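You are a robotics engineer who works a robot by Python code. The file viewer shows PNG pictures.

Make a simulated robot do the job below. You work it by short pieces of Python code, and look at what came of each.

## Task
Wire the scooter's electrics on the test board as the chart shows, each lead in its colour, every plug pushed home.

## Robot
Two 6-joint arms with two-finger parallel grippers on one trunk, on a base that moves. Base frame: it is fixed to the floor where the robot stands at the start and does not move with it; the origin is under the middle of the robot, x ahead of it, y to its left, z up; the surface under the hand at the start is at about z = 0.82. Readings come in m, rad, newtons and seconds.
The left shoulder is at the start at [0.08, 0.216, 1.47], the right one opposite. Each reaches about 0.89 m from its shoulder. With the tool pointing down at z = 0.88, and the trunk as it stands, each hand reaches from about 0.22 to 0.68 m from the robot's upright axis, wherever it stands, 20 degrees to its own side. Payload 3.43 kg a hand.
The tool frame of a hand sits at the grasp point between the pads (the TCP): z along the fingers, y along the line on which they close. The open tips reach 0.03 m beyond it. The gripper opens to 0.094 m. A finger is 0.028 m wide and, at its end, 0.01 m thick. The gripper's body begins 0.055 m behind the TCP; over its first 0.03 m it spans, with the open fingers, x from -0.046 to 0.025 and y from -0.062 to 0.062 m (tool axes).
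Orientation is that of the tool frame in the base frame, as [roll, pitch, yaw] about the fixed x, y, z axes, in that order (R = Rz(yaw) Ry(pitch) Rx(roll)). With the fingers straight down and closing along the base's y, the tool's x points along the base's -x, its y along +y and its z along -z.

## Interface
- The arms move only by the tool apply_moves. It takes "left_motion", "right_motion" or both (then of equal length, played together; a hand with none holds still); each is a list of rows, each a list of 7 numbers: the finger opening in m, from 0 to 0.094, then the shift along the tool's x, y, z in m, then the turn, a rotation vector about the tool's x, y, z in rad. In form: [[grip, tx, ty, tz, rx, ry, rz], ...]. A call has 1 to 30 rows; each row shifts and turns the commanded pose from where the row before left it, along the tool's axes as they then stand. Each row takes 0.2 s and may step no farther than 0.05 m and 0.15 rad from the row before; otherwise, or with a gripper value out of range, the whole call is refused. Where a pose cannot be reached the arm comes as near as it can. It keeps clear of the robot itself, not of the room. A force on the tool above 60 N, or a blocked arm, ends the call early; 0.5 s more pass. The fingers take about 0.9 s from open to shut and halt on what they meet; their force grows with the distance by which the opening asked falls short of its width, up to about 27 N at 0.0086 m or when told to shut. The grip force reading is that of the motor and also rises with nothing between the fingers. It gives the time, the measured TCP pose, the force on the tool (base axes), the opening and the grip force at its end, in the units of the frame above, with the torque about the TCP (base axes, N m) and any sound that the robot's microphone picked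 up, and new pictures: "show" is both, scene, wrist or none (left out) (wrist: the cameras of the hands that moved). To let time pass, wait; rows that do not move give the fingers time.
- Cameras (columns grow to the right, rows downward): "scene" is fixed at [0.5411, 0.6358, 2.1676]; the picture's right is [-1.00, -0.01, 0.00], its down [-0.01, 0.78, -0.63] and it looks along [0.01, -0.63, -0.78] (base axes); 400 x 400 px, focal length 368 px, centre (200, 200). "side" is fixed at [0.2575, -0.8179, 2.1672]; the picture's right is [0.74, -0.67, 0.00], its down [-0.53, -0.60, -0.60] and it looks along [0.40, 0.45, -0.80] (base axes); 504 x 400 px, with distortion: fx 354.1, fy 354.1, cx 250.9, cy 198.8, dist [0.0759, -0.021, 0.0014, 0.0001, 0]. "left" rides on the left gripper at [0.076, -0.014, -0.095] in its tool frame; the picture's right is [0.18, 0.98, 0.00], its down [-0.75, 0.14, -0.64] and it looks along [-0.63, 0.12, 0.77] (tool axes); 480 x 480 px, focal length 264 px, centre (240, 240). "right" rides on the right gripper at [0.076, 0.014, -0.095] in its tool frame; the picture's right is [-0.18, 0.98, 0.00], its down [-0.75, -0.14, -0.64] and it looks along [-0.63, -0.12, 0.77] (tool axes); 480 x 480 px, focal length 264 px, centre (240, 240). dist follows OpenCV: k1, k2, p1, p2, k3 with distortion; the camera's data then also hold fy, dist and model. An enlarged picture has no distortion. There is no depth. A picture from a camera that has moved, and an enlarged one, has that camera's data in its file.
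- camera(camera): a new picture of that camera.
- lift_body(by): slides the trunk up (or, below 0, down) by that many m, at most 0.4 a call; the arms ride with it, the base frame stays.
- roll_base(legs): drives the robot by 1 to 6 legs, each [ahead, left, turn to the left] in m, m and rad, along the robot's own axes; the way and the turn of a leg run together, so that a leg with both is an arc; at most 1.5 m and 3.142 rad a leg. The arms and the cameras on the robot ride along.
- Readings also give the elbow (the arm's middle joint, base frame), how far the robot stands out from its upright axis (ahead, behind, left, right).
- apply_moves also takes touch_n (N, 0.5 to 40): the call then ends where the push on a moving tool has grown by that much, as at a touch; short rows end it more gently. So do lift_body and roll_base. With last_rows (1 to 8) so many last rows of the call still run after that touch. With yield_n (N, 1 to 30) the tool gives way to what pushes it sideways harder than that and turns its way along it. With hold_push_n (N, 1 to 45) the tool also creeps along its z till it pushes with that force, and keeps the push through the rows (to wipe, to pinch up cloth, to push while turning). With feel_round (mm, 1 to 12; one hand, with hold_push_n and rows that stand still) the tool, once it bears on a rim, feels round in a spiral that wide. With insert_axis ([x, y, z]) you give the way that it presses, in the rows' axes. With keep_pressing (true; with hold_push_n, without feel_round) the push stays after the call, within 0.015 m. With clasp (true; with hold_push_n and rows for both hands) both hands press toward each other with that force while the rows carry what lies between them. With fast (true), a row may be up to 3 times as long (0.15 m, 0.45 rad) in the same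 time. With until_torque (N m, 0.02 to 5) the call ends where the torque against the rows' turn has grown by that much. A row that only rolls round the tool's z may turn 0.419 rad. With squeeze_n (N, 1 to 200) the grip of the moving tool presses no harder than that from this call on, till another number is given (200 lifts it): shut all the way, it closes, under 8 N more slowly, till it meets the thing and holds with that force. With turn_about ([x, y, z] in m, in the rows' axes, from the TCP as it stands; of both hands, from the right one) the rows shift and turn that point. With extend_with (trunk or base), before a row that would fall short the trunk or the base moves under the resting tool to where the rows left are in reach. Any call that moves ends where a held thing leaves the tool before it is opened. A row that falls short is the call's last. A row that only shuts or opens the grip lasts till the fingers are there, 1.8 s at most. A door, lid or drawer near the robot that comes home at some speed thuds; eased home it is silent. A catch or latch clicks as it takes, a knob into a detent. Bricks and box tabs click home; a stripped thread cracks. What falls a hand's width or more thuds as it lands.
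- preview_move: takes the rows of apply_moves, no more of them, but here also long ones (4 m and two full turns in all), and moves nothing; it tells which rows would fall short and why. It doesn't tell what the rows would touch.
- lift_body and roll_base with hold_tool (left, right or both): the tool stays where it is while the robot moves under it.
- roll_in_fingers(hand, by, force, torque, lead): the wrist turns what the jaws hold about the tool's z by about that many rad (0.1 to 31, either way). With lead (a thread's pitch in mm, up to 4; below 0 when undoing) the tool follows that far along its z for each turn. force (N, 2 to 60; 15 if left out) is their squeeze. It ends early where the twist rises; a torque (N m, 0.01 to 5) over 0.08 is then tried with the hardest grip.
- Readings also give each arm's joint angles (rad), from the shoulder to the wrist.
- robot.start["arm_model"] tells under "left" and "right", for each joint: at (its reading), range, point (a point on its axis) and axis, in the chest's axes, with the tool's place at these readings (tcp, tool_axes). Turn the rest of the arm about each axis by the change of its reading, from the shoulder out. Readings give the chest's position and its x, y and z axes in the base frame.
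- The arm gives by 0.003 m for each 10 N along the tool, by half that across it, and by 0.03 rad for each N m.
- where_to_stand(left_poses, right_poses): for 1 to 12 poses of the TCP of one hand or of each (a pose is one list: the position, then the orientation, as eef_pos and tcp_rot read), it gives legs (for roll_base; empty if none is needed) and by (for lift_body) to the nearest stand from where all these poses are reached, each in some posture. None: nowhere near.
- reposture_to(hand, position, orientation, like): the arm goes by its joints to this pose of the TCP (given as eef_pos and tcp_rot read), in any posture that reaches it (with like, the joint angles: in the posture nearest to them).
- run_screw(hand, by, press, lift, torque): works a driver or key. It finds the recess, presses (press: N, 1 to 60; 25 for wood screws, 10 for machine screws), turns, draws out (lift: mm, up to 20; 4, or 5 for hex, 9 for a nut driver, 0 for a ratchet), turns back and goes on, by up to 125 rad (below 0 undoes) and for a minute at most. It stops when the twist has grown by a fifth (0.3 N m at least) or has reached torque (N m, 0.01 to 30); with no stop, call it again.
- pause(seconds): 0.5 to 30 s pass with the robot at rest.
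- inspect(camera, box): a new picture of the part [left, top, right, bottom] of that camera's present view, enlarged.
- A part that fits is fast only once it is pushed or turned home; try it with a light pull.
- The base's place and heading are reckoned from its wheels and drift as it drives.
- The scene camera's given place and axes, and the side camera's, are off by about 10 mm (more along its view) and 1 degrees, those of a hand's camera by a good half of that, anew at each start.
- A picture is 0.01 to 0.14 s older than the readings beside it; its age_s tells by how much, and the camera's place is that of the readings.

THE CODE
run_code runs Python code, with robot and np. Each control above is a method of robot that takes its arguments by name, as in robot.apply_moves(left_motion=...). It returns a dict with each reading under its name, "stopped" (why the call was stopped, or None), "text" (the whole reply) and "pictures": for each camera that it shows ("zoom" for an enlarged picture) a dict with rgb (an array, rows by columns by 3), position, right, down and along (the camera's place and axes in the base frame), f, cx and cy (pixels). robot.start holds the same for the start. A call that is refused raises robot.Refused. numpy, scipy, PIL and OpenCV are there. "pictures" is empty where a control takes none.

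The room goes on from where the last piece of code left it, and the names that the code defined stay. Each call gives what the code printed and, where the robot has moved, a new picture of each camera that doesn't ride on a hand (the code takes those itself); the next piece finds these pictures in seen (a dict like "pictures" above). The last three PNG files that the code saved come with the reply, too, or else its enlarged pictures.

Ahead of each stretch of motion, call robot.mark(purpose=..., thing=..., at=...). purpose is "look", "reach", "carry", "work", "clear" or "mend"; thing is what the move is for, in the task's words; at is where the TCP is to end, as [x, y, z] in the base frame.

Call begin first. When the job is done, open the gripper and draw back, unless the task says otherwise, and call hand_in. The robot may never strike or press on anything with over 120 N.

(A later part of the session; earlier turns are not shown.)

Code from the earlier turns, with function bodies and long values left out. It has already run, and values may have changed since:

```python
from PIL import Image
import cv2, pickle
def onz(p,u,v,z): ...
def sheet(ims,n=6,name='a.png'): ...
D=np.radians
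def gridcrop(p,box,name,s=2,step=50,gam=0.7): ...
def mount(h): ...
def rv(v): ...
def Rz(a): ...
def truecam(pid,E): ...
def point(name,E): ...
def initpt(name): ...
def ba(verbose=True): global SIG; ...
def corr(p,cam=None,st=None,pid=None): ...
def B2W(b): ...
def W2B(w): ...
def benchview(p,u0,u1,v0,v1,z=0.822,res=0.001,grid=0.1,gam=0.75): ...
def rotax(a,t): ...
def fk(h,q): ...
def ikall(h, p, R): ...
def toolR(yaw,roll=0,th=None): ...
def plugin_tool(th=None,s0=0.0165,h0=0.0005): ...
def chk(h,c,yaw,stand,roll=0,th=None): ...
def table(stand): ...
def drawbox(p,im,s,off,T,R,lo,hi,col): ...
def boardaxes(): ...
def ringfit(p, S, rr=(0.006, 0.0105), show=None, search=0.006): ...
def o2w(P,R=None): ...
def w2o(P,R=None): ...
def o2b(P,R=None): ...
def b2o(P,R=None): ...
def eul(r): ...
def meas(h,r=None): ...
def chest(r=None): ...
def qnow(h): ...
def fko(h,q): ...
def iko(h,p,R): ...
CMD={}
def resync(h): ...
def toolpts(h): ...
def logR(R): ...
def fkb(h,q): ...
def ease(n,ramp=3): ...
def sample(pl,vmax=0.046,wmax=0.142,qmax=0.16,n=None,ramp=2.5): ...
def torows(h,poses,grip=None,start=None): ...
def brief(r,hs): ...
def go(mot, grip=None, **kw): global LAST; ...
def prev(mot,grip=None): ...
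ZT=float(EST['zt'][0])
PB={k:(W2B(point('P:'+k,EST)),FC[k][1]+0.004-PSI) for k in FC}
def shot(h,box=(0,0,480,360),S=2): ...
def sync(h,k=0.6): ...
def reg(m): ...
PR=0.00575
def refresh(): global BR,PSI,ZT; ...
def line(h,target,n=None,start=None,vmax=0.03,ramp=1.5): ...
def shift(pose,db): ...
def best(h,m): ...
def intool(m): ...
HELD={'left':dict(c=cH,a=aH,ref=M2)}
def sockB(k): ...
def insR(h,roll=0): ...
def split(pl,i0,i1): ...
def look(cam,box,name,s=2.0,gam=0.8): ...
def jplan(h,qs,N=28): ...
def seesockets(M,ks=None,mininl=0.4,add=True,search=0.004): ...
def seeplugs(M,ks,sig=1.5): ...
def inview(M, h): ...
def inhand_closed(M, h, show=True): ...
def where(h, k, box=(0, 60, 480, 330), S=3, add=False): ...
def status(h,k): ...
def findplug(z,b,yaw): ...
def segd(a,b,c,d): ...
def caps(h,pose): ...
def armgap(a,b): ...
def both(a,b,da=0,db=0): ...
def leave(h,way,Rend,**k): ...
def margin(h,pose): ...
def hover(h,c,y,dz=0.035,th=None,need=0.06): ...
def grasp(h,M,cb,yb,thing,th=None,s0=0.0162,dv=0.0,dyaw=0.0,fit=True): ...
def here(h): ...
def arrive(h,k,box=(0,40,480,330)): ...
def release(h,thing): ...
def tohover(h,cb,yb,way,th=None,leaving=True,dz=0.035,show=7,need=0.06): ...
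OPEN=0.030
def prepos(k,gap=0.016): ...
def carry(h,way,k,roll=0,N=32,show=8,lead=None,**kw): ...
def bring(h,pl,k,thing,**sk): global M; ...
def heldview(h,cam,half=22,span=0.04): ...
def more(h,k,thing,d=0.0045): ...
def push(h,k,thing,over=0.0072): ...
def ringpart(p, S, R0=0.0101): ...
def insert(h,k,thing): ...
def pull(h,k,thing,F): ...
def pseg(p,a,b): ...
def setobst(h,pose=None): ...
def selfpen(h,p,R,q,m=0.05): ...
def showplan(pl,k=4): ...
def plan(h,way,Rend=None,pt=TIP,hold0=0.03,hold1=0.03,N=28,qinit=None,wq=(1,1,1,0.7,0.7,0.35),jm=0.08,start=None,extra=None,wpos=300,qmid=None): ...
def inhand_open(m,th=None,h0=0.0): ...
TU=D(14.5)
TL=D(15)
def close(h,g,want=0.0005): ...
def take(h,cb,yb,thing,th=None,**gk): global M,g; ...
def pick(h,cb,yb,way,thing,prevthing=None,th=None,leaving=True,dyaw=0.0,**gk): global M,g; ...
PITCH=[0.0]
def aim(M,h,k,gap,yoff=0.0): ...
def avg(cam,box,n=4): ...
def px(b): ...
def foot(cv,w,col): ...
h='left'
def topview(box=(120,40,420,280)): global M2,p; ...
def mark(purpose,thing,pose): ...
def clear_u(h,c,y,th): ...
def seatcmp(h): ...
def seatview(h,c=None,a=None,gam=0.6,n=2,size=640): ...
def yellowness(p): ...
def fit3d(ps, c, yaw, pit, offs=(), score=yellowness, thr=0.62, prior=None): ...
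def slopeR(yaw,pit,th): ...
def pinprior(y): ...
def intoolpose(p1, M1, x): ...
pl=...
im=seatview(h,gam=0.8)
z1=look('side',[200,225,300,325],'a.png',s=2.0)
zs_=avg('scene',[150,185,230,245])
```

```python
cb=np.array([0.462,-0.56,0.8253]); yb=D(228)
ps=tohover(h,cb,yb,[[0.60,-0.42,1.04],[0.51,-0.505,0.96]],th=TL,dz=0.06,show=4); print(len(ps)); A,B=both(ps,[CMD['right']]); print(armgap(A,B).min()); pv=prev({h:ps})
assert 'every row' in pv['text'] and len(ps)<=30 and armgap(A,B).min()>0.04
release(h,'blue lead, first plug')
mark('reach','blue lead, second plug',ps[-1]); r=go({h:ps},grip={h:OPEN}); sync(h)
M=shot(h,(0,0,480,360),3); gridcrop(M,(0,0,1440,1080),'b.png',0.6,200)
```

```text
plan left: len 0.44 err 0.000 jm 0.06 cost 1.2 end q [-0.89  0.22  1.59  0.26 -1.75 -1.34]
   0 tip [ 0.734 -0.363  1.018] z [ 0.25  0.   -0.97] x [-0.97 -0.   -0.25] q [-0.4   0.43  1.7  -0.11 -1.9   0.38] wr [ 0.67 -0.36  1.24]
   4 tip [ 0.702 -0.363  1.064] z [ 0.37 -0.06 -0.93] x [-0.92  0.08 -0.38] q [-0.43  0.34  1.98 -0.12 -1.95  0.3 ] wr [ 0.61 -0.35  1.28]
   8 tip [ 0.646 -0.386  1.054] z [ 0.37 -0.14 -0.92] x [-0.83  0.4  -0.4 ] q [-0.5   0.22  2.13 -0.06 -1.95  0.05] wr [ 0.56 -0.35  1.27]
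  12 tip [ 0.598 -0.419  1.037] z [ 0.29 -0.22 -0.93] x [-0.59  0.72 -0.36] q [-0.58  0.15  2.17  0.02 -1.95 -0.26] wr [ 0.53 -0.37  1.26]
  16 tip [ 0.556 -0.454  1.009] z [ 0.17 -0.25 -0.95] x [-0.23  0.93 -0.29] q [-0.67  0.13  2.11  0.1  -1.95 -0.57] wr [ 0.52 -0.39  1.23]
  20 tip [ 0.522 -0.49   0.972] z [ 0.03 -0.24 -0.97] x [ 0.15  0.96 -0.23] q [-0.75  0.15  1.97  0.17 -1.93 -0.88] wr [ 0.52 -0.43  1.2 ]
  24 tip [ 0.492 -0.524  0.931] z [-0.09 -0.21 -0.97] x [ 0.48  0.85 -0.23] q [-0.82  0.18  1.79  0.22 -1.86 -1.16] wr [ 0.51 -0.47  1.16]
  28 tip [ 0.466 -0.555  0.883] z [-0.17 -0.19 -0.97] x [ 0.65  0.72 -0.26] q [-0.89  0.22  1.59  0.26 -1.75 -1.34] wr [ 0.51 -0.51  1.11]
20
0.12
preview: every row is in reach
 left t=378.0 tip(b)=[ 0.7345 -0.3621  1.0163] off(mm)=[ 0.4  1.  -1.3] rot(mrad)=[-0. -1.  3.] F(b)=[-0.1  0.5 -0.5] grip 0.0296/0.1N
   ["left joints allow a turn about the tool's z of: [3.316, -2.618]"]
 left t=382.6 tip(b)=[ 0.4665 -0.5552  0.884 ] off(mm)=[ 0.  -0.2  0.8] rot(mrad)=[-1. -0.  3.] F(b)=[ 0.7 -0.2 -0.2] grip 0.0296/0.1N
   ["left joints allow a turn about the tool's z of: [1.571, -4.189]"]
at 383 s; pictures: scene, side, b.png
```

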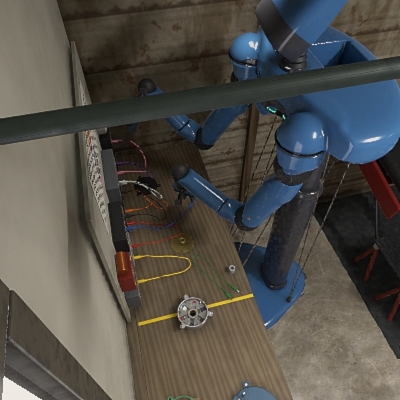

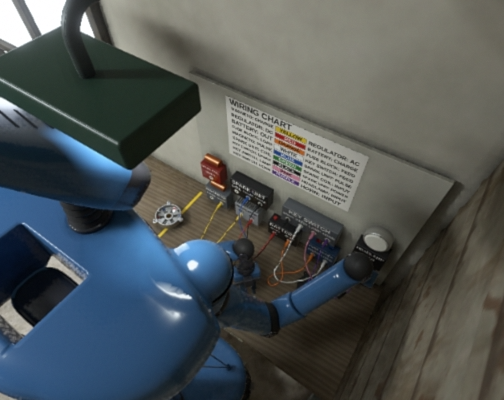

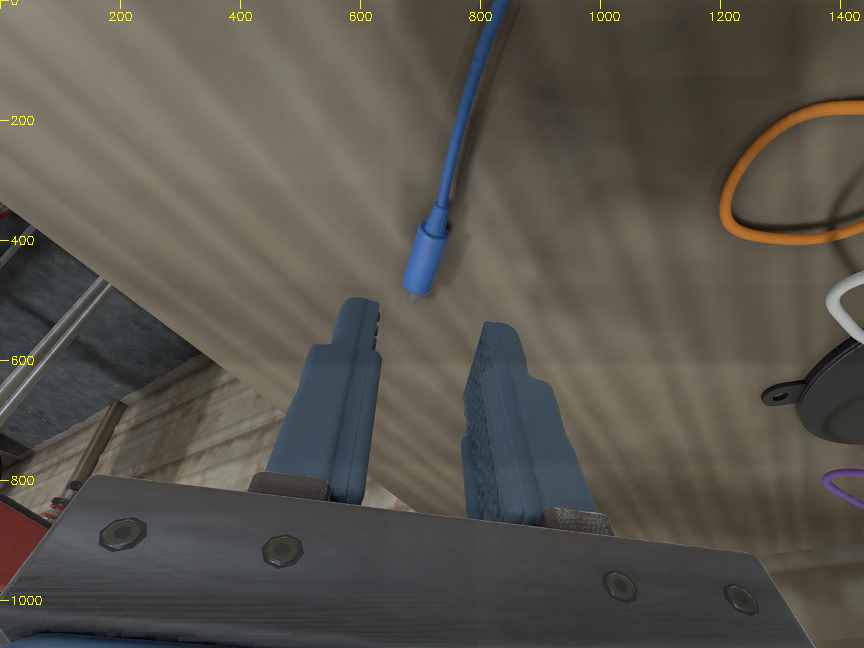

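```python
p=corr(M); b=W2B(onz(p,708,432,ZT+PR)); c,y,im=findplug(p,b,D(226)); print(c.round(4),np.degrees(y).round(1)); Image.fromarray(im).save('b.png')
g=grasp(h,M,c,y,'blue lead, second plug',th=TL,s0=0.0160)
if abs(g['x'][0])<0.004: close(h,g)
```

```text
[ 0.4603 -0.5601  0.8253] 222.7
plug [ 0.4603 -0.5601  0.8253] 222.7 moved [-0. -0.  0.] 0.0
margin 0.426
 left t=386.2 tip(b)=[ 0.4615 -0.5582  0.8241] off(mm)=[-0.6  0.2  4.9] rot(mrad)=[-1.  2. -1.] F(b)=[-0.6 -0.5  0.6] grip 0.0296/0.2N
   ["left joints allow a turn about the tool's z of: [1.396, -4.363]", "stopped in row 16 (left hand): the force on the tool changed by as much as was asked; the commanded pose now lies on the row's line, as far along as the tool got"]
corner above bench (mm) -0.16
seat [ 0.09 -0.48  0.19]
 left t=386.5 tip(b)=[ 0.4615 -0.5582  0.8241] off(mm)=[0.  0.  0.7] rot(mrad)=[0. 0. 0.] F(b)=[-0.4  0.2  1.2] grip 0.0296/0.5N
   ["left joints allow a turn about the tool's z of: [1.396, -4.363]"]
seat [-0.11 -0.52  0.15]
 left t=387.5 tip(b)=[ 0.4615 -0.5581  0.8241] off(mm)=[0.  0.1 0.7] rot(mrad)=[-0.  0.  2.] F(b)=[-0.3 -0.5  0.4] grip 0.0102/27.3N
   ["left joints allow a turn about the tool's z of: [1.396, -4.363]"]
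at 388 s; pictures: scene, side, b.png, a.png
```

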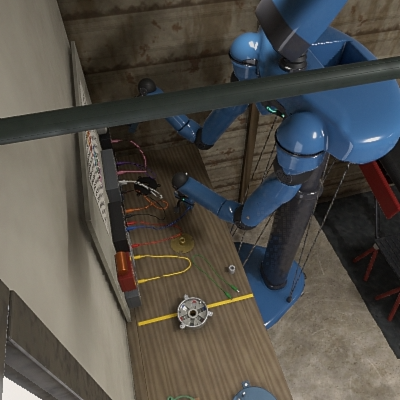

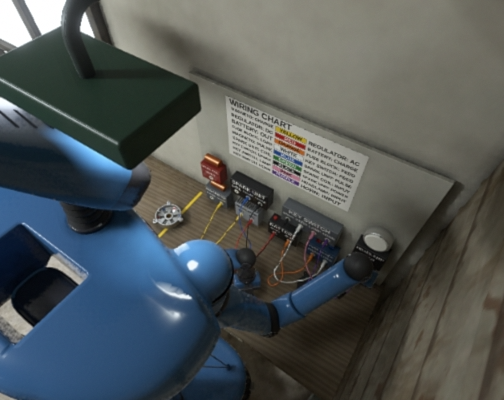

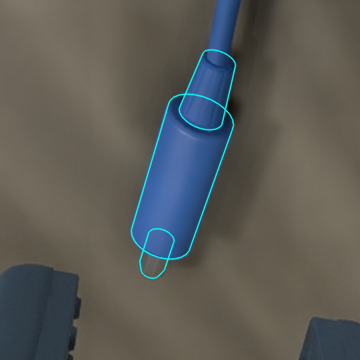

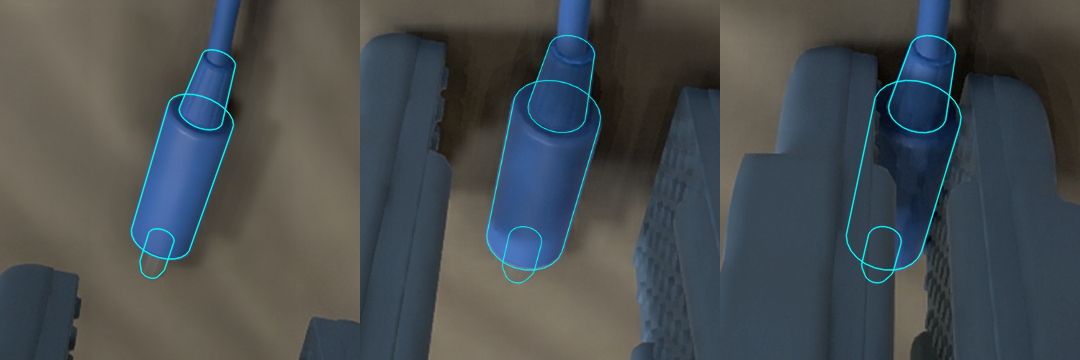

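```python
setobst(h); c=here(h)
pl=carry(h,[c+[0.006,0.006,0.04],[0.48,-0.49,0.99],[0.505,-0.36,1.045],[0.575,-0.225,1.01],[0.66,-0.167,0.925]],'mag_pulse',show=3,hold0=0.04,N=36)
ps=sample(pl,vmax=0.034,ramp=5); print(len(ps)); A,B=both(ps,[CMD['right']]); print(armgap(A,B).min())
bring(h,pl,'mag_pulse','blue lead, second plug',vmax=0.034,ramp=5)
im=seatview(h,gam=0.8); Image.fromarray(np.hstack([im,cv2.resize(heldview(h,'scene'),(640,640))])).save('b.png')
z1=look('scene',[110,190,250,330],'c.png',s=2.0)
```

```text
plan left: len 0.71 err 0.000 jm 0.08 cost 3.9 end q [ 0.04  0.17  1.59  0.   -1.5  -0.02]
   0 tip [ 0.461 -0.558  0.824] z [-0.19 -0.18 -0.97] x [ 0.71  0.65 -0.26] q [-0.9   0.23  1.38  0.26 -1.58 -1.47] wr [ 0.51 -0.52  1.05]
   3 tip [ 0.47  -0.548  0.881] z [-0.1  -0.19 -0.98] x [ 0.71  0.68 -0.2 ] q [-0.91  0.18  1.64  0.19 -1.72 -1.4 ] wr [ 0.49 -0.5   1.11]
   6 tip [ 0.475 -0.526  0.936] z [ 0.05 -0.2  -0.98] x [ 0.65  0.75 -0.12] q [-0.93  0.11  1.9   0.07 -1.82 -1.3 ] wr [ 0.46 -0.48  1.17]
   9 tip [ 0.481 -0.492  0.985] z [ 0.22 -0.2  -0.96] x [ 0.53  0.85 -0.06] q [-0.95  0.04  2.13 -0.07 -1.88 -1.17] wr [ 0.43 -0.45  1.21]
  12 tip [ 0.489 -0.443  1.018] z [ 0.37 -0.16 -0.92] x [ 0.33  0.94 -0.03] q [-0.96 -0.05  2.32 -0.23 -1.91 -1.04] wr [ 0.4  -0.41  1.23]
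  15 tip [ 0.498 -0.389  1.039] z [ 0.48 -0.08 -0.87] x [ 0.09  0.99 -0.04] q [-0.93 -0.13  2.45 -0.38 -1.93 -0.9 ] wr [ 0.39 -0.37  1.24]
  18 tip [ 0.513 -0.332  1.042] z [ 0.53  0.06 -0.85] x [-0.18  0.98 -0.05] q [-0.86 -0.19  2.49 -0.49 -1.93 -0.76] wr [ 0.39 -0.35  1.24]
  21 tip [ 0.536 -0.279  1.032] z [ 0.5   0.19 -0.85] x [-0.47  0.88 -0.08] q [-0.7  -0.19  2.45 -0.53 -1.93 -0.61] wr [ 0.42 -0.32  1.23]
  24 tip [ 0.565 -0.232  1.014] z [ 0.43  0.29 -0.85] x [-0.71  0.7  -0.12] q [-0.52 -0.16  2.36 -0.52 -1.9  -0.45] wr [ 0.46 -0.3   1.21]
  27 tip [ 0.601 -0.197  0.985] z [ 0.36  0.32 -0.88] x [-0.86  0.49 -0.17] q [-0.34 -0.09  2.22 -0.46 -1.84 -0.3 ] wr [ 0.52 -0.27  1.19]
  30 tip [ 0.638 -0.173  0.945] z [ 0.29  0.27 -0.92] x [-0.93  0.29 -0.21] q [-0.18 -0.02  2.03 -0.33 -1.76 -0.17] wr [ 0.57 -0.24  1.16]
  33 tip [ 0.675 -0.162  0.901] z [ 0.25  0.15 -0.96] x [-0.96  0.12 -0.23] q [-0.06  0.07  1.82 -0.17 -1.65 -0.06] wr [ 0.62 -0.2   1.13]
  36 tip [ 0.721 -0.16   0.866] z [ 0.26  0.   -0.97] x [-0.97  0.   -0.26] q [ 0.04  0.17  1.59  0.   -1.5  -0.02] wr [ 0.66 -0.16  1.09]
26
0.12
26
preview: every row is in reach
 left t=393.2 tip(b)=[ 0.7204 -0.1607  0.8668] off(mm)=[-0.7 -0.4  0.9] rot(mrad)=[ 2. -2.  2.] F(b)=[-0.1  0.   0.2] grip 0.0102/27.1N
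   ["left joints allow a turn about the tool's z of: [2.967, -2.967]"]
   mag_charge [-0.   -0.18  0.47] r 10.08 seen 0.78
slip [-0.08  0.41] shoulder-socket [-16.6    0.38   0.17] axis [1.    0.001 0.002] sig [0.52 0.34 0.43]
at 393 s; pictures: scene, side, a.png, b.png, c.png
```

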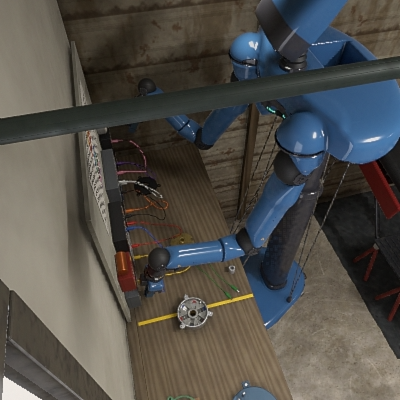

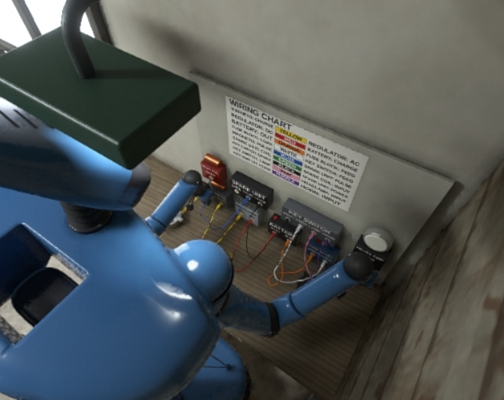

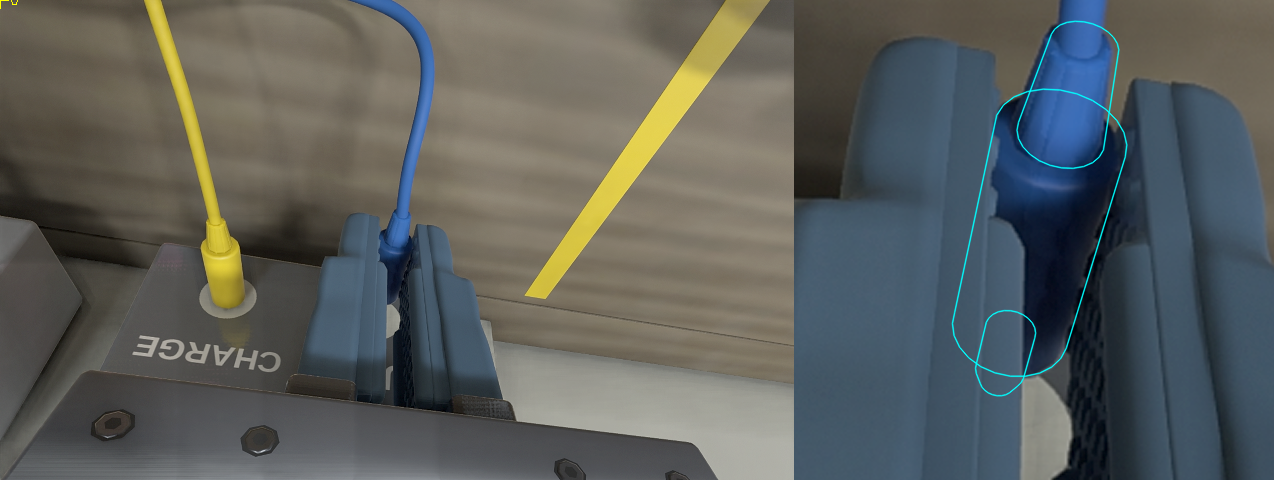

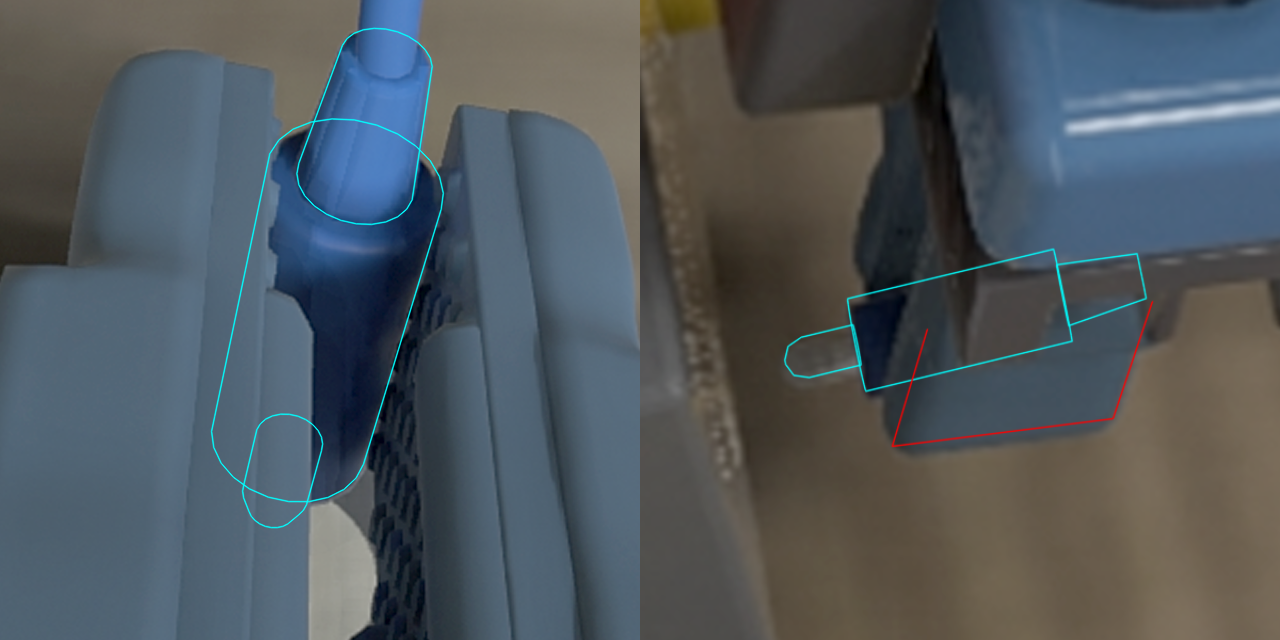

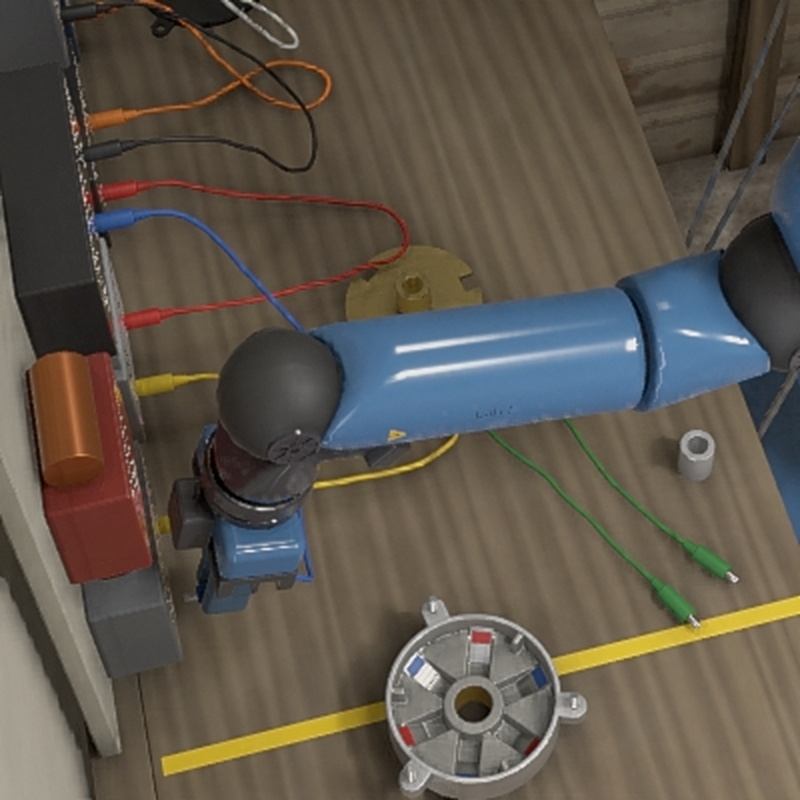

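```python
HELD[h]['dx']=-0.0002; PITCH[0]=D(1.8)
try: ok=insert(h,'mag_pulse','blue lead, second plug')
finally: PITCH[0]=0.0
z=avg('scene',[205,270,255,310]); ims=[]
for k,b,y in(('green1',(0.43,-0.087),D(120)),('green2',(0.392,-0.113),D(127))):
    c,yy,im=findplug(z,b,y); print(k,c.round(4),np.degrees(yy).round(1)); ims.append(im); PB[k]=(c,yy)
    ct,a=plugin_tool(TU,s0=0.0167,h0=0.0); R=toolR(yy,0,TU); G=b2o(c-R@ct,R); print(margin('left',G),iko('left',*G)[0].round(2))
sheet(ims,2,'b.png')
```

```text
left t=395.4 tip(b)=[ 0.7364 -0.1595  0.8659] off(mm)=[-7.2  1.2  0.4] rot(mrad)=[-1. 13.  1.] F(b)=[-14.3   2.8   4.1] grip 0.0102/26.5N
   ["left joints allow a turn about the tool's z of: [2.967, -2.967]", 'heard: snap']
slip [0.11 0.13] shoulder-socket (mm) [-0.15  1.11 -0.6 ]
 left t=396.6 tip(b)=[ 0.7364 -0.1595  0.8657] off(mm)=[ 1.8  0.6 -0.7] rot(mrad)=[-3.  0. -2.] F(b)=[ 2.9  1.2 -1.7] grip 0.0102/26.5N
   ["left joints allow a turn about the tool's z of: [2.967, -2.967]"]
slip [0.11 0.15] shoulder-socket (mm) [ 0.12  1.05 -1.18]
HOLDS
green1 [ 0.4307 -0.0935  0.8253] 113.9
0.30588976261420453 [ 0.11 -0.4   2.02 -0.24 -1.7   1.88]
green2 [ 0.3936 -0.1152  0.8253] 126.3
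0.2690040411436616 [ 0.04 -0.47  2.06 -0.21 -1.74  2.17]
at 397 s; pictures: scene, side, c.png, b.png
```

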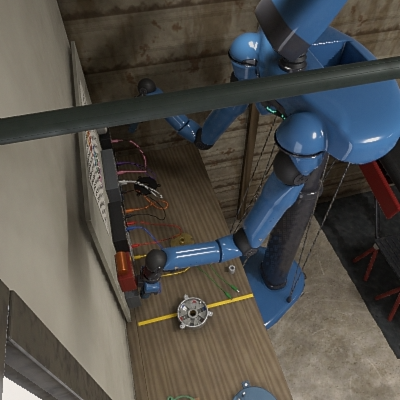

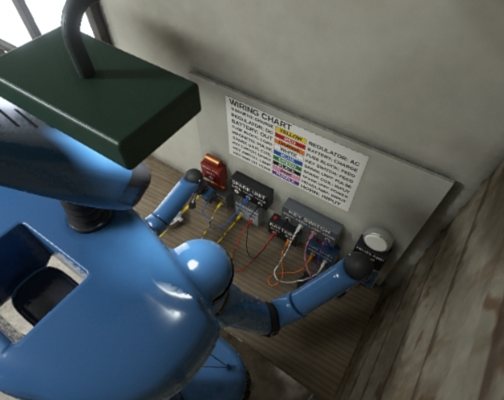

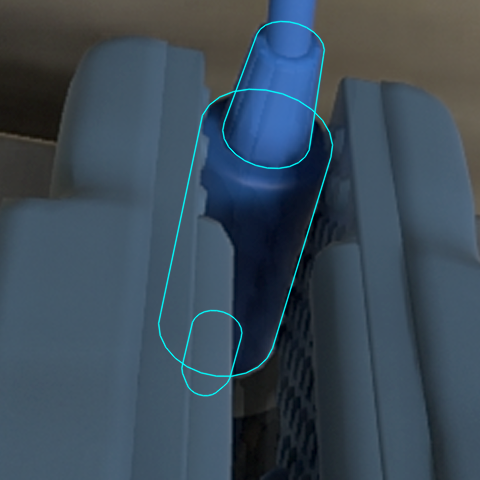

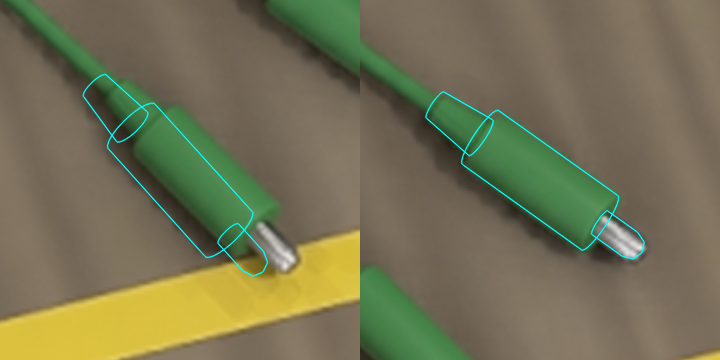

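```python
c,yy,im=findplug(z,(0.4258,-0.0915),D(116)); print(c.round(4),np.degrees(yy).round(1)); PB['green1']=(c,yy); Image.fromarray(im).save('c.png')
way=[[0.60,-0.145,0.945],[0.48,-0.115,0.92]]
ps=tohover(h,*PB['green1'],way,th=TU,show=4); setobst(h); print(max(selfpen(h,*o2b(*p_),iko(h,*p_)[0]).max() for p_ in ps)); pv=prev({h:ps})
print([o2b(fko(h,iko(h,*p_)[0])[3][2]).round(2) for p_ in ps[::4]])
```

```text
[ 0.4262 -0.0931  0.8253] 116.9
plan left: len 0.38 err 0.000 jm 0.06 cost 0.8 end q [ 0.1  -0.4   2.13 -0.24 -1.82  1.91]
   0 tip [ 0.735 -0.16   0.866] z [ 0.29  0.   -0.96] x [-0.96  0.   -0.29] q [ 0.04  0.19  1.56  0.   -1.46 -0.02] wr [ 0.67 -0.16  1.09]
   4 tip [ 0.708 -0.16   0.911] z [ 0.28  0.01 -0.96] x [-0.96 -0.06 -0.28] q [ 0.04  0.14  1.77 -0.01 -1.62  0.05] wr [ 0.64 -0.16  1.14]
   8 tip [ 0.658 -0.157  0.932] z [ 0.24  0.04 -0.97] x [-0.91 -0.33 -0.24] q [ 0.03  0.05  1.95 -0.04 -1.76  0.33] wr [ 0.6  -0.17  1.16]
  12 tip [ 0.606 -0.148  0.943] z [ 0.19  0.08 -0.98] x [-0.74 -0.65 -0.19] q [ 0.03 -0.05  2.1  -0.08 -1.87  0.68] wr [ 0.56 -0.17  1.17]
  16 tip [ 0.554 -0.138  0.939] z [ 0.12  0.11 -0.99] x [-0.44 -0.88 -0.16] q [ 0.04 -0.15  2.2  -0.12 -1.92  1.04] wr [ 0.52 -0.16  1.17]
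  20 tip [ 0.504 -0.125  0.927] z [ 0.05  0.15 -0.99] x [-0.08 -0.98 -0.16] q [ 0.05 -0.25  2.25 -0.16 -1.95  1.4 ] wr [ 0.49 -0.16  1.16]
  24 tip [ 0.459 -0.111  0.902] z [-0.05  0.19 -0.98] x [ 0.27 -0.94 -0.2 ] q [ 0.08 -0.34  2.23 -0.21 -1.93  1.72] wr [ 0.47 -0.16  1.13]
  28 tip [ 0.429 -0.099  0.858] z [-0.11  0.22 -0.97] x [ 0.44 -0.86 -0.25] q [ 0.1  -0.4   2.13 -0.24 -1.82  1.91] wr [ 0.46 -0.15  1.09]
0
preview: every row is in reach
[array([ 0.35, -0.17,  1.07]), array([ 0.29, -0.17,  1.06]), array([ 0.24, -0.17,  1.06]), array([ 0.19, -0.17,  1.06]), array([ 0.14, -0.18,  1.07])]
at 397 s; pictures: scene, side, c.png
```

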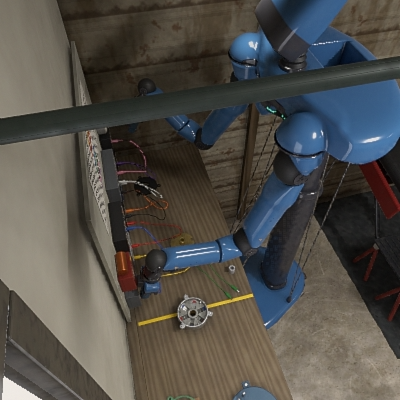

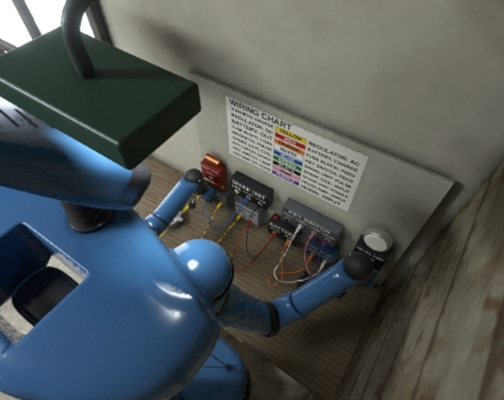

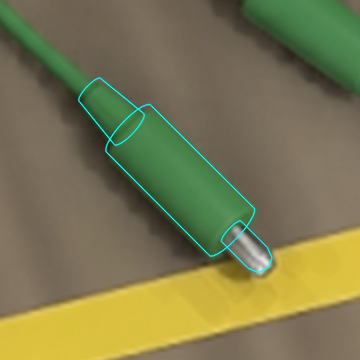

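```python
ok=pick('left',*PB['green1'],way,'green lead, first plug',prevthing='blue lead, second plug',th=TU,s0=0.0160); print(ok)
```

```text
plan left: len 0.38 err 0.000 jm 0.06 cost 0.8 end q [ 0.1  -0.4   2.13 -0.24 -1.82  1.91]
18
preview: every row is in reach
 left t=397.4 tip(b)=[ 0.734  -0.1608  0.8668] off(mm)=[-0.6 -0.7  0.4] rot(mrad)=[-3.  0. -2.] F(b)=[-0.8  0.2  0.5] grip 0.0306/0.0N
   ["left joints allow a turn about the tool's z of: [2.967, -2.967]"]
 left t=401.6 tip(b)=[ 0.4297 -0.1011  0.8575] off(mm)=[ 0.3 -2.1 -0.5] rot(mrad)=[ 0. -3. -1.] F(b)=[0.1 0.4 0.4] grip 0.0306/0.1N
   ["left joints allow a turn about the tool's z of: [4.887, -1.047]"]
plug [ 0.4268 -0.0927  0.8253] 117.1 moved [0.6 0.4 0. ] 0.2
margin 0.294
 left t=404.4 tip(b)=[ 0.4283 -0.0934  0.8236] off(mm)=[0.3 1.6 4.6] rot(mrad)=[-2. -2.  2.] F(b)=[-0.4 -0.4  1.8] grip 0.0306/0.0N
   ["left joints allow a turn about the tool's z of: [4.887, -1.047]", "stopped in row 12 (left hand): the force on the tool changed by as much as was asked; the commanded pose now lies on the row's line, as far along as the tool got"]
corner above bench (mm) -0.08
seat [ 0.63  1.22 -0.14]
 left t=404.6 tip(b)=[ 0.4283 -0.0934  0.8236] off(mm)=[0.  0.  0.7] rot(mrad)=[0. 0. 0.] F(b)=[-0.7  0.9  0.5] grip 0.0305/0.0N
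   ["left joints allow a turn about the tool's z of: [4.887, -1.047]"]
seat [ 0.41  1.19 -0.16]
 left t=405.4 tip(b)=[ 0.4285 -0.0935  0.8236] off(mm)=[ 0.2 -0.1  0.7] rot(mrad)=[0. 0. 0.] F(b)=[-0.4  1.7  0.1] grip 0.0104/26.6N
   ["left joints allow a turn about the tool's z of: [4.887, -1.047]"]
True
at 405 s; pictures: scene, side, b.png, a.png
```

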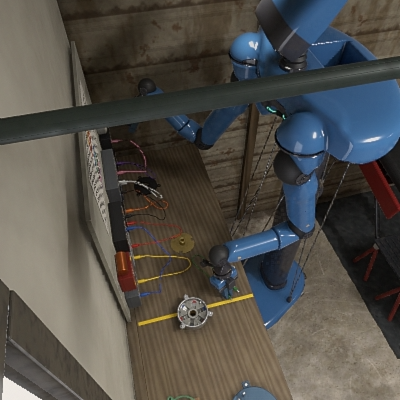

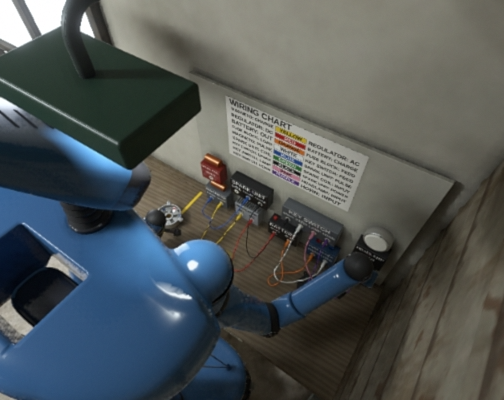

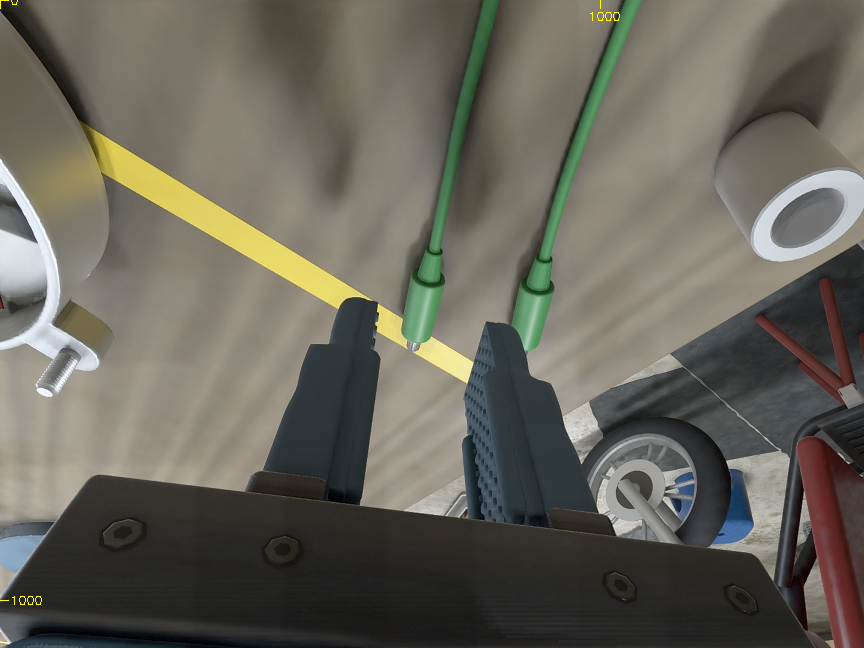

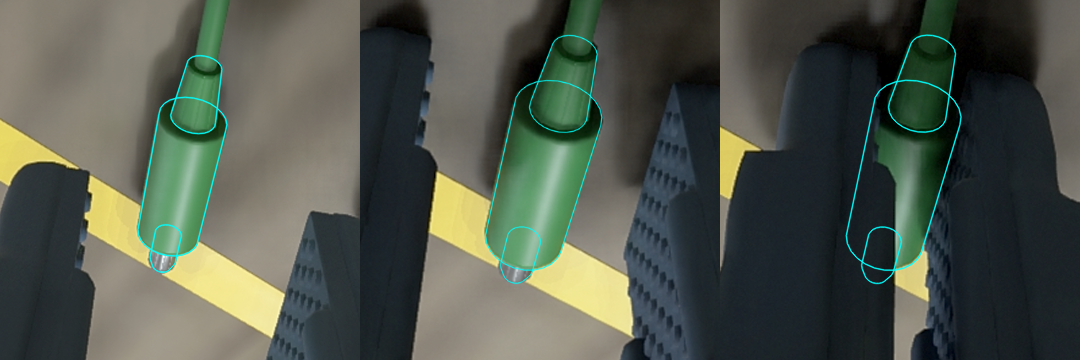

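```python
setobst(h); c=here(h)
pl=carry(h,[c+[0.005,-0.005,0.04],[0.485,-0.145,0.975],[0.57,-0.23,1.04],[0.655,-0.29,1.03]],'su_coil',show=4,hold0=0.04,N=32)
bring(h,pl,'su_coil','green lead, first plug',vmax=0.03,ramp=5)
im=seatview(h,gam=0.8); Image.fromarray(np.hstack([im,cv2.resize(heldview(h,'scene'),(640,640))])).save('b.png')
z1=look('scene',[120,200,260,340],'c.png',s=2.0)
```

```text
plan left: len 0.49 err 0.000 jm 0.07 cost 1.7 end q [-0.29  0.35  1.83 -0.08 -1.94  0.28]
   0 tip [ 0.428 -0.093  0.823] z [-0.11  0.22 -0.97] x [ 0.44 -0.86 -0.25] q [ 0.13 -0.4   2.02 -0.24 -1.71  1.91] wr [ 0.45 -0.15  1.05]
   4 tip [ 0.438 -0.103  0.883] z [-0.07  0.27 -0.96] x [ 0.39 -0.88 -0.28] q [ 0.03 -0.4   2.2  -0.29 -1.86  1.9 ] wr [ 0.45 -0.17  1.11]
   8 tip [ 0.461 -0.125  0.936] z [ 0.07  0.33 -0.94] x [ 0.15 -0.94 -0.32] q [-0.14 -0.39  2.35 -0.37 -1.92  1.74] wr [ 0.44 -0.2   1.16]
  12 tip [ 0.491 -0.154  0.98 ] z [ 0.25  0.35 -0.9 ] x [-0.15 -0.91 -0.39] q [-0.32 -0.36  2.45 -0.45 -1.93  1.52] wr [ 0.43 -0.24  1.19]
  16 tip [ 0.524 -0.189  1.016] z [ 0.39  0.32 -0.86] x [-0.4  -0.78 -0.47] q [-0.44 -0.28  2.49 -0.51 -1.93  1.26] wr [ 0.43 -0.26  1.22]
  20 tip [ 0.565 -0.229  1.037] z [ 0.46  0.24 -0.86] x [-0.61 -0.61 -0.5 ] q [-0.47 -0.16  2.45 -0.47 -1.93  0.99] wr [ 0.46 -0.28  1.24]
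  24 tip [ 0.612 -0.266  1.034] z [ 0.44  0.14 -0.88] x [-0.8  -0.38 -0.46] q [-0.44 -0.01  2.31 -0.36 -1.92  0.7 ] wr [ 0.51 -0.3   1.24]
  28 tip [ 0.664 -0.296  1.023] z [ 0.37  0.06 -0.93] x [-0.92 -0.14 -0.37] q [-0.38  0.16  2.1  -0.21 -1.93  0.44] wr [ 0.58 -0.31  1.24]
  32 tip [ 0.721 -0.305  1.016] z [ 0.25  0.   -0.97] x [-0.97  0.   -0.25] q [-0.29  0.35  1.83 -0.08 -1.94  0.28] wr [ 0.66 -0.31  1.24]
22
preview: every row is in reach
 left t=410.2 tip(b)=[ 0.7216 -0.3062  1.0141] off(mm)=[ 1.2 -0.8 -1.8] rot(mrad)=[-1.  2. -1.] F(b)=[-0.7 -0.3  0.5] grip 0.0104/26.9N
   ["left joints allow a turn about the tool's z of: [3.142, -2.618]"]
   coil_in [ 0.   -0.15 -0.77] r 10.12 seen 1.00
   mag_pulse [ 0.    0.04 -0.69] r 10.05 seen 0.68
   mag_charge [ 0.    0.08 -0.85] r 10.13 seen 0.68
   su_pulse [ 0.    0.21 -0.87] r 10.13 seen 0.73
   su_power [ 0.    0.05 -0.93] r 10.18 seen 0.67
   reg_ac [ 0.    0.03 -1.03] r 10.08 seen 0.72
   reg_dc [ 0.    0.05 -1.13] r 10.08 seen 0.60
   bat_charge [-0.   -0.4  -1.47] r 10.18 seen 0.78
slip [-0.69  0.06] shoulder-socket [-15.22  -1.12  -2.17] axis [ 1.    -0.    -0.001] sig [0.31 0.31 0.27]
at 411 s; pictures: scene, side, a.png, b.png, c.png
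```

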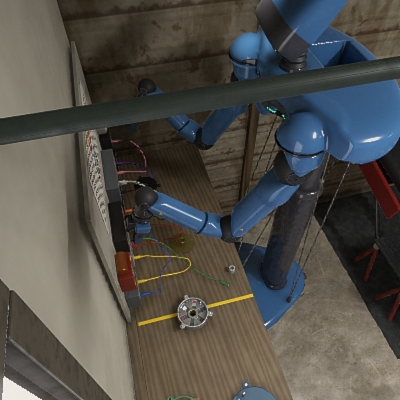

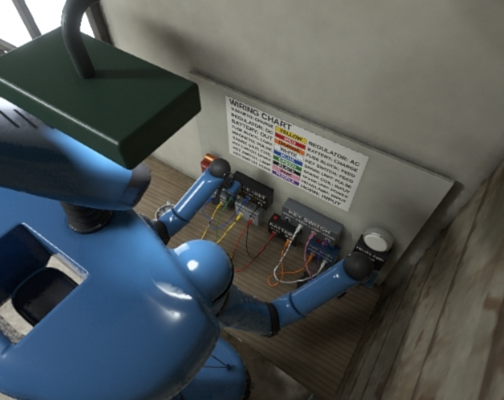

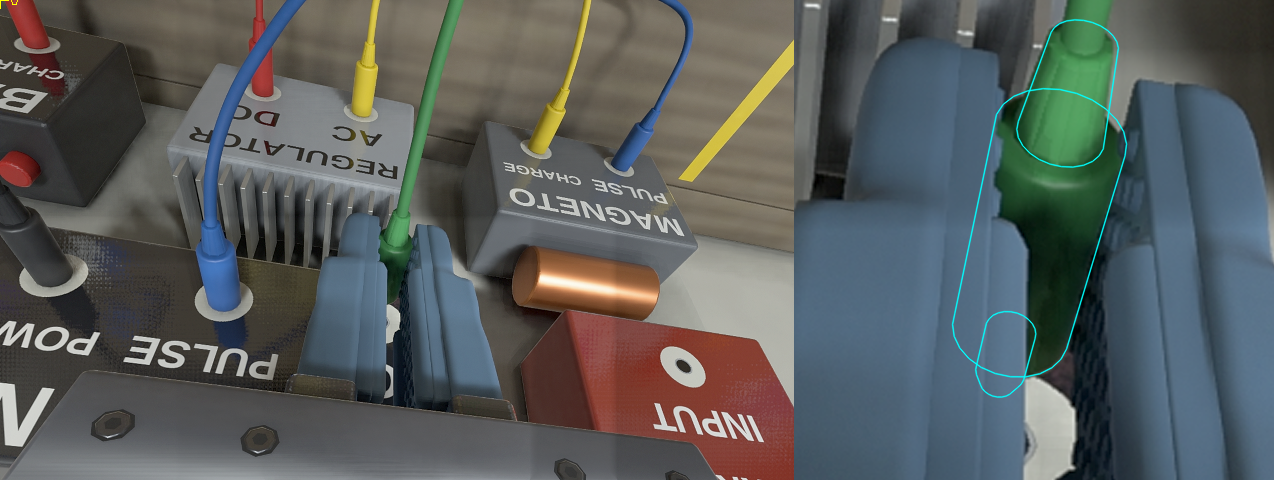

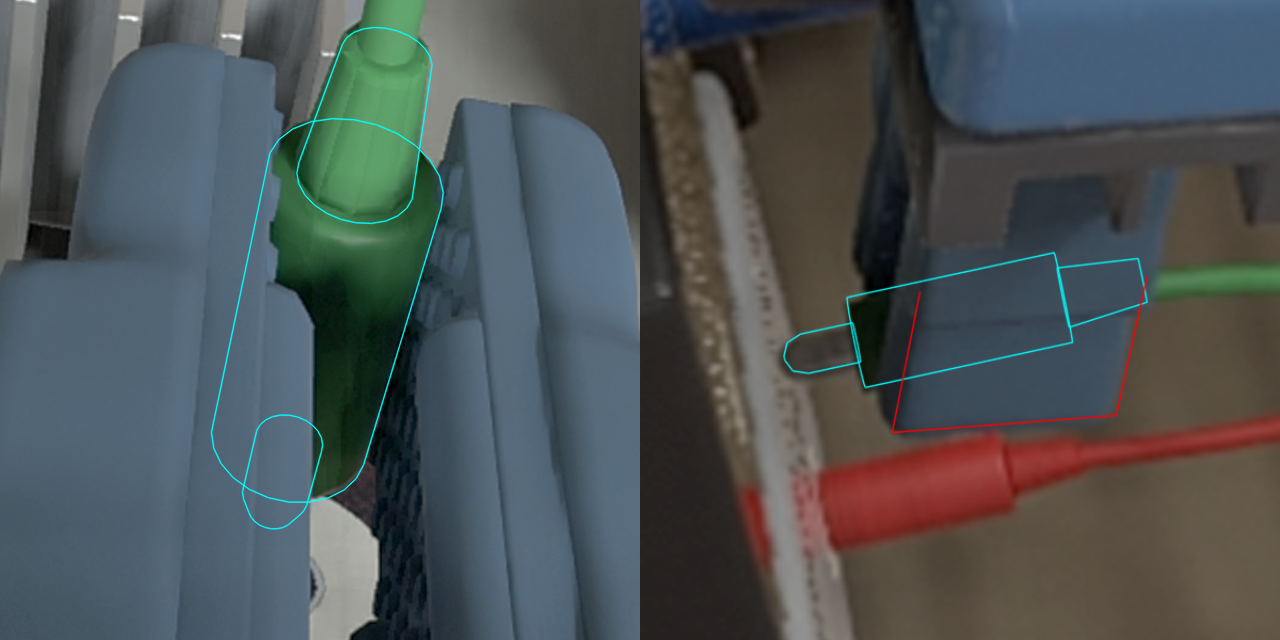

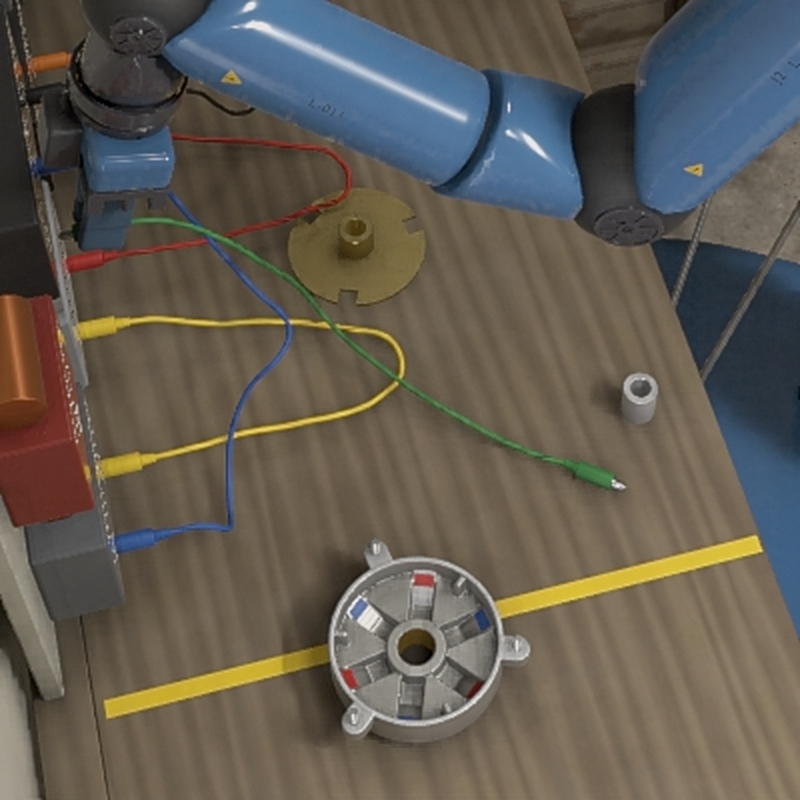

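```python
HELD[h]['dx']=-0.0004
ok=insert(h,'su_coil','green lead, first plug')
z=avg('scene',[200,262,245,302]); b=W2B(onz(z1,593/2,473/2,ZT+PR)); print(b)
c,y,im=findplug(z,b,D(145)); c,y,im=findplug(z,c,y); print(c.round(4),np.degrees(y).round(1)); Image.fromarray(im).save('a.png'); PB['green2']=(c,y)
print('bushing',W2B(onz(z1,640/2,410/2,ZT)).round(3),W2B(onz(z1,640/2,386/2,0.848)).round(3))
print(clear_u(h,c,y,TU))
```

```text
left t=413.2 tip(b)=[ 0.7383 -0.3047  1.0168] off(mm)=[-3.7 -0.1 -0.2] rot(mrad)=[ 3. 19.  0.] F(b)=[-11.   -0.1  -2.1] grip 0.0104/27.2N
   ["left joints allow a turn about the tool's z of: [3.142, -2.618]", 'heard: snap']
   coil_in [ 0.   -0.49  0.64] r 10.07 seen 1.00
slip [-0.52 -0.04] shoulder-socket (mm) [ 0.55  0.65 -0.31]
 left t=414.5 tip(b)=[ 0.7359 -0.3058  1.0158] off(mm)=[ 1.  -1.2 -1. ] rot(mrad)=[ 3. -2.  2.] F(b)=[ 2.7  1.8 -0.8] grip 0.0104/27.0N
   ["left joints allow a turn about the tool's z of: [3.142, -2.618]"]
   coil_in [ 0.    0.47 -0.78] r 10.16 seen 1.00
slip [-0.47  0.03] shoulder-socket (mm) [ 0.11  0.24 -0.44]
HOLDS
[ 0.4272 -0.1485  0.8253]
[ 0.435  -0.1516  0.8253] 142.7
bushing [ 0.38  -0.189  0.82 ] [ 0.38  -0.193  0.848]
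[[ 0.542 -0.215  0.921]
 [ 0.529 -0.206  0.908]
 [ 0.412 -0.154  0.929]
 [ 0.431 -0.129  0.929]
 [ 0.442 -0.222  0.899]
 [ 0.505 -0.14   0.899]
 [ 0.404 -0.193  0.912]
 [ 0.467 -0.11   0.912]
 [ 0.436 -0.23   0.899]
 [ 0.398 -0.201  0.912]
 [ 0.511 -0.132  0.899]
 [ 0.473 -0.102  0.912]]
at 415 s; pictures: scene, side, c.png, a.png
```

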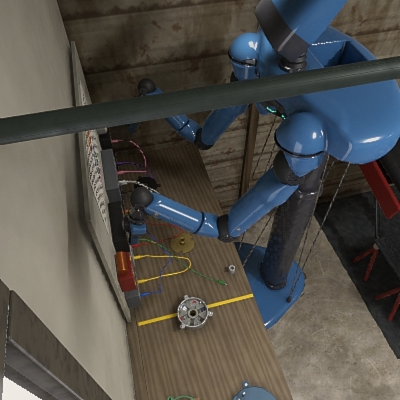

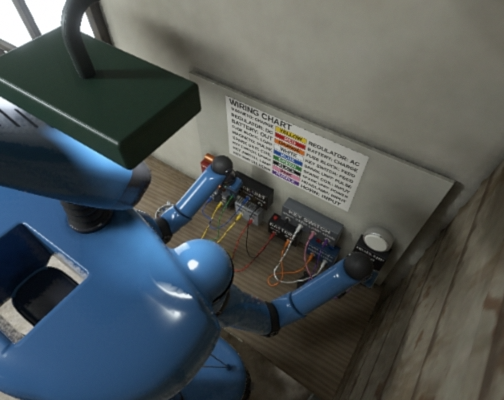

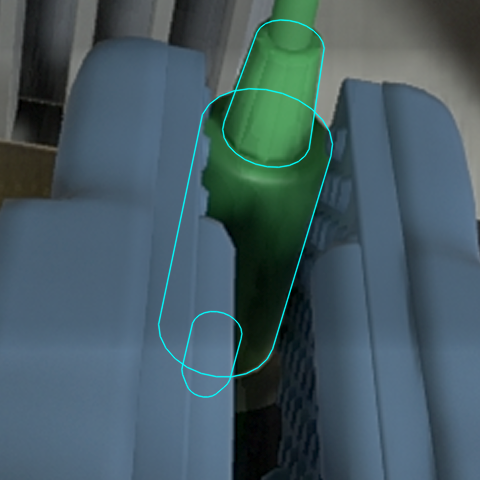

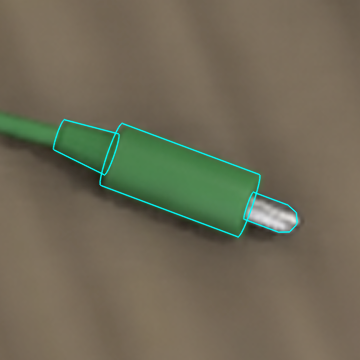

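```python
way=[[0.585,-0.245,1.025],[0.485,-0.18,0.935]]
ok=pick('left',*PB['green2'],way,'green lead, second plug',prevthing='green lead, first plug',th=TU,s0=0.0162); print(ok)
```

```text
plan left: len 0.45 err 0.000 jm 0.05 cost 1.4 end q [-0.06 -0.32  2.08 -0.13 -1.95  2.54]
22
preview: every row is in reach
 left t=416.2 tip(b)=[ 0.7346 -0.3057  1.0176] off(mm)=[-0.1 -1.1  0.9] rot(mrad)=[4. 7. 2.] F(b)=[ 0.6 -0.8  0.3] grip 0.0303/0.1N
   ["left joints allow a turn about the tool's z of: [3.142, -2.618]"]
 left t=421.1 tip(b)=[ 0.4379 -0.1563  0.859 ] off(mm)=[-2.4 -0.9  0.8] rot(mrad)=[ 8.  3. -5.] F(b)=[-1.1 -0.5 -0.2] grip 0.0303/0.1N
   ["left joints allow a turn about the tool's z of: [5.411, -0.349]"]
plug [ 0.4348 -0.1515  0.8253] 142.4 moved [-0.2  0.1  0. ] -0.3
margin 0.153
 left t=424.0 tip(b)=[ 0.4364 -0.1533  0.8243] off(mm)=[-0.4  0.   5.2] rot(mrad)=[-7.  5.  3.] F(b)=[-0.2 -0.   0.5] grip 0.0303/0.1N
   ["left joints allow a turn about the tool's z of: [5.411, -0.349]", "stopped in row 12 (left hand): the force on the tool changed by as much as was asked; the commanded pose now lies on the row's line, as far along as the tool got"]
corner above bench (mm) 0.53
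seat [0.21 0.38 0.02]
 left t=424.3 tip(b)=[ 0.4364 -0.1533  0.8243] off(mm)=[-0.   0.   0.7] rot(mrad)=[0. 0. 0.] F(b)=[-0.7  0.2  2.2] grip 0.0303/0.0N
   ["left joints allow a turn about the tool's z of: [5.411, -0.349]"]
seat [-0.05  0.37  0.06]
 left t=425.1 tip(b)=[ 0.437  -0.1517  0.8244] off(mm)=[0.5 1.4 0.8] rot(mrad)=[ 6. -5.  3.] F(b)=[1.7 3.3 6.4] grip 0.0104/26.7N
   ["left joints allow a turn about the tool's z of: [5.411, -0.349]"]
True
at 425 s; pictures: scene, side, b.png, a.png
```

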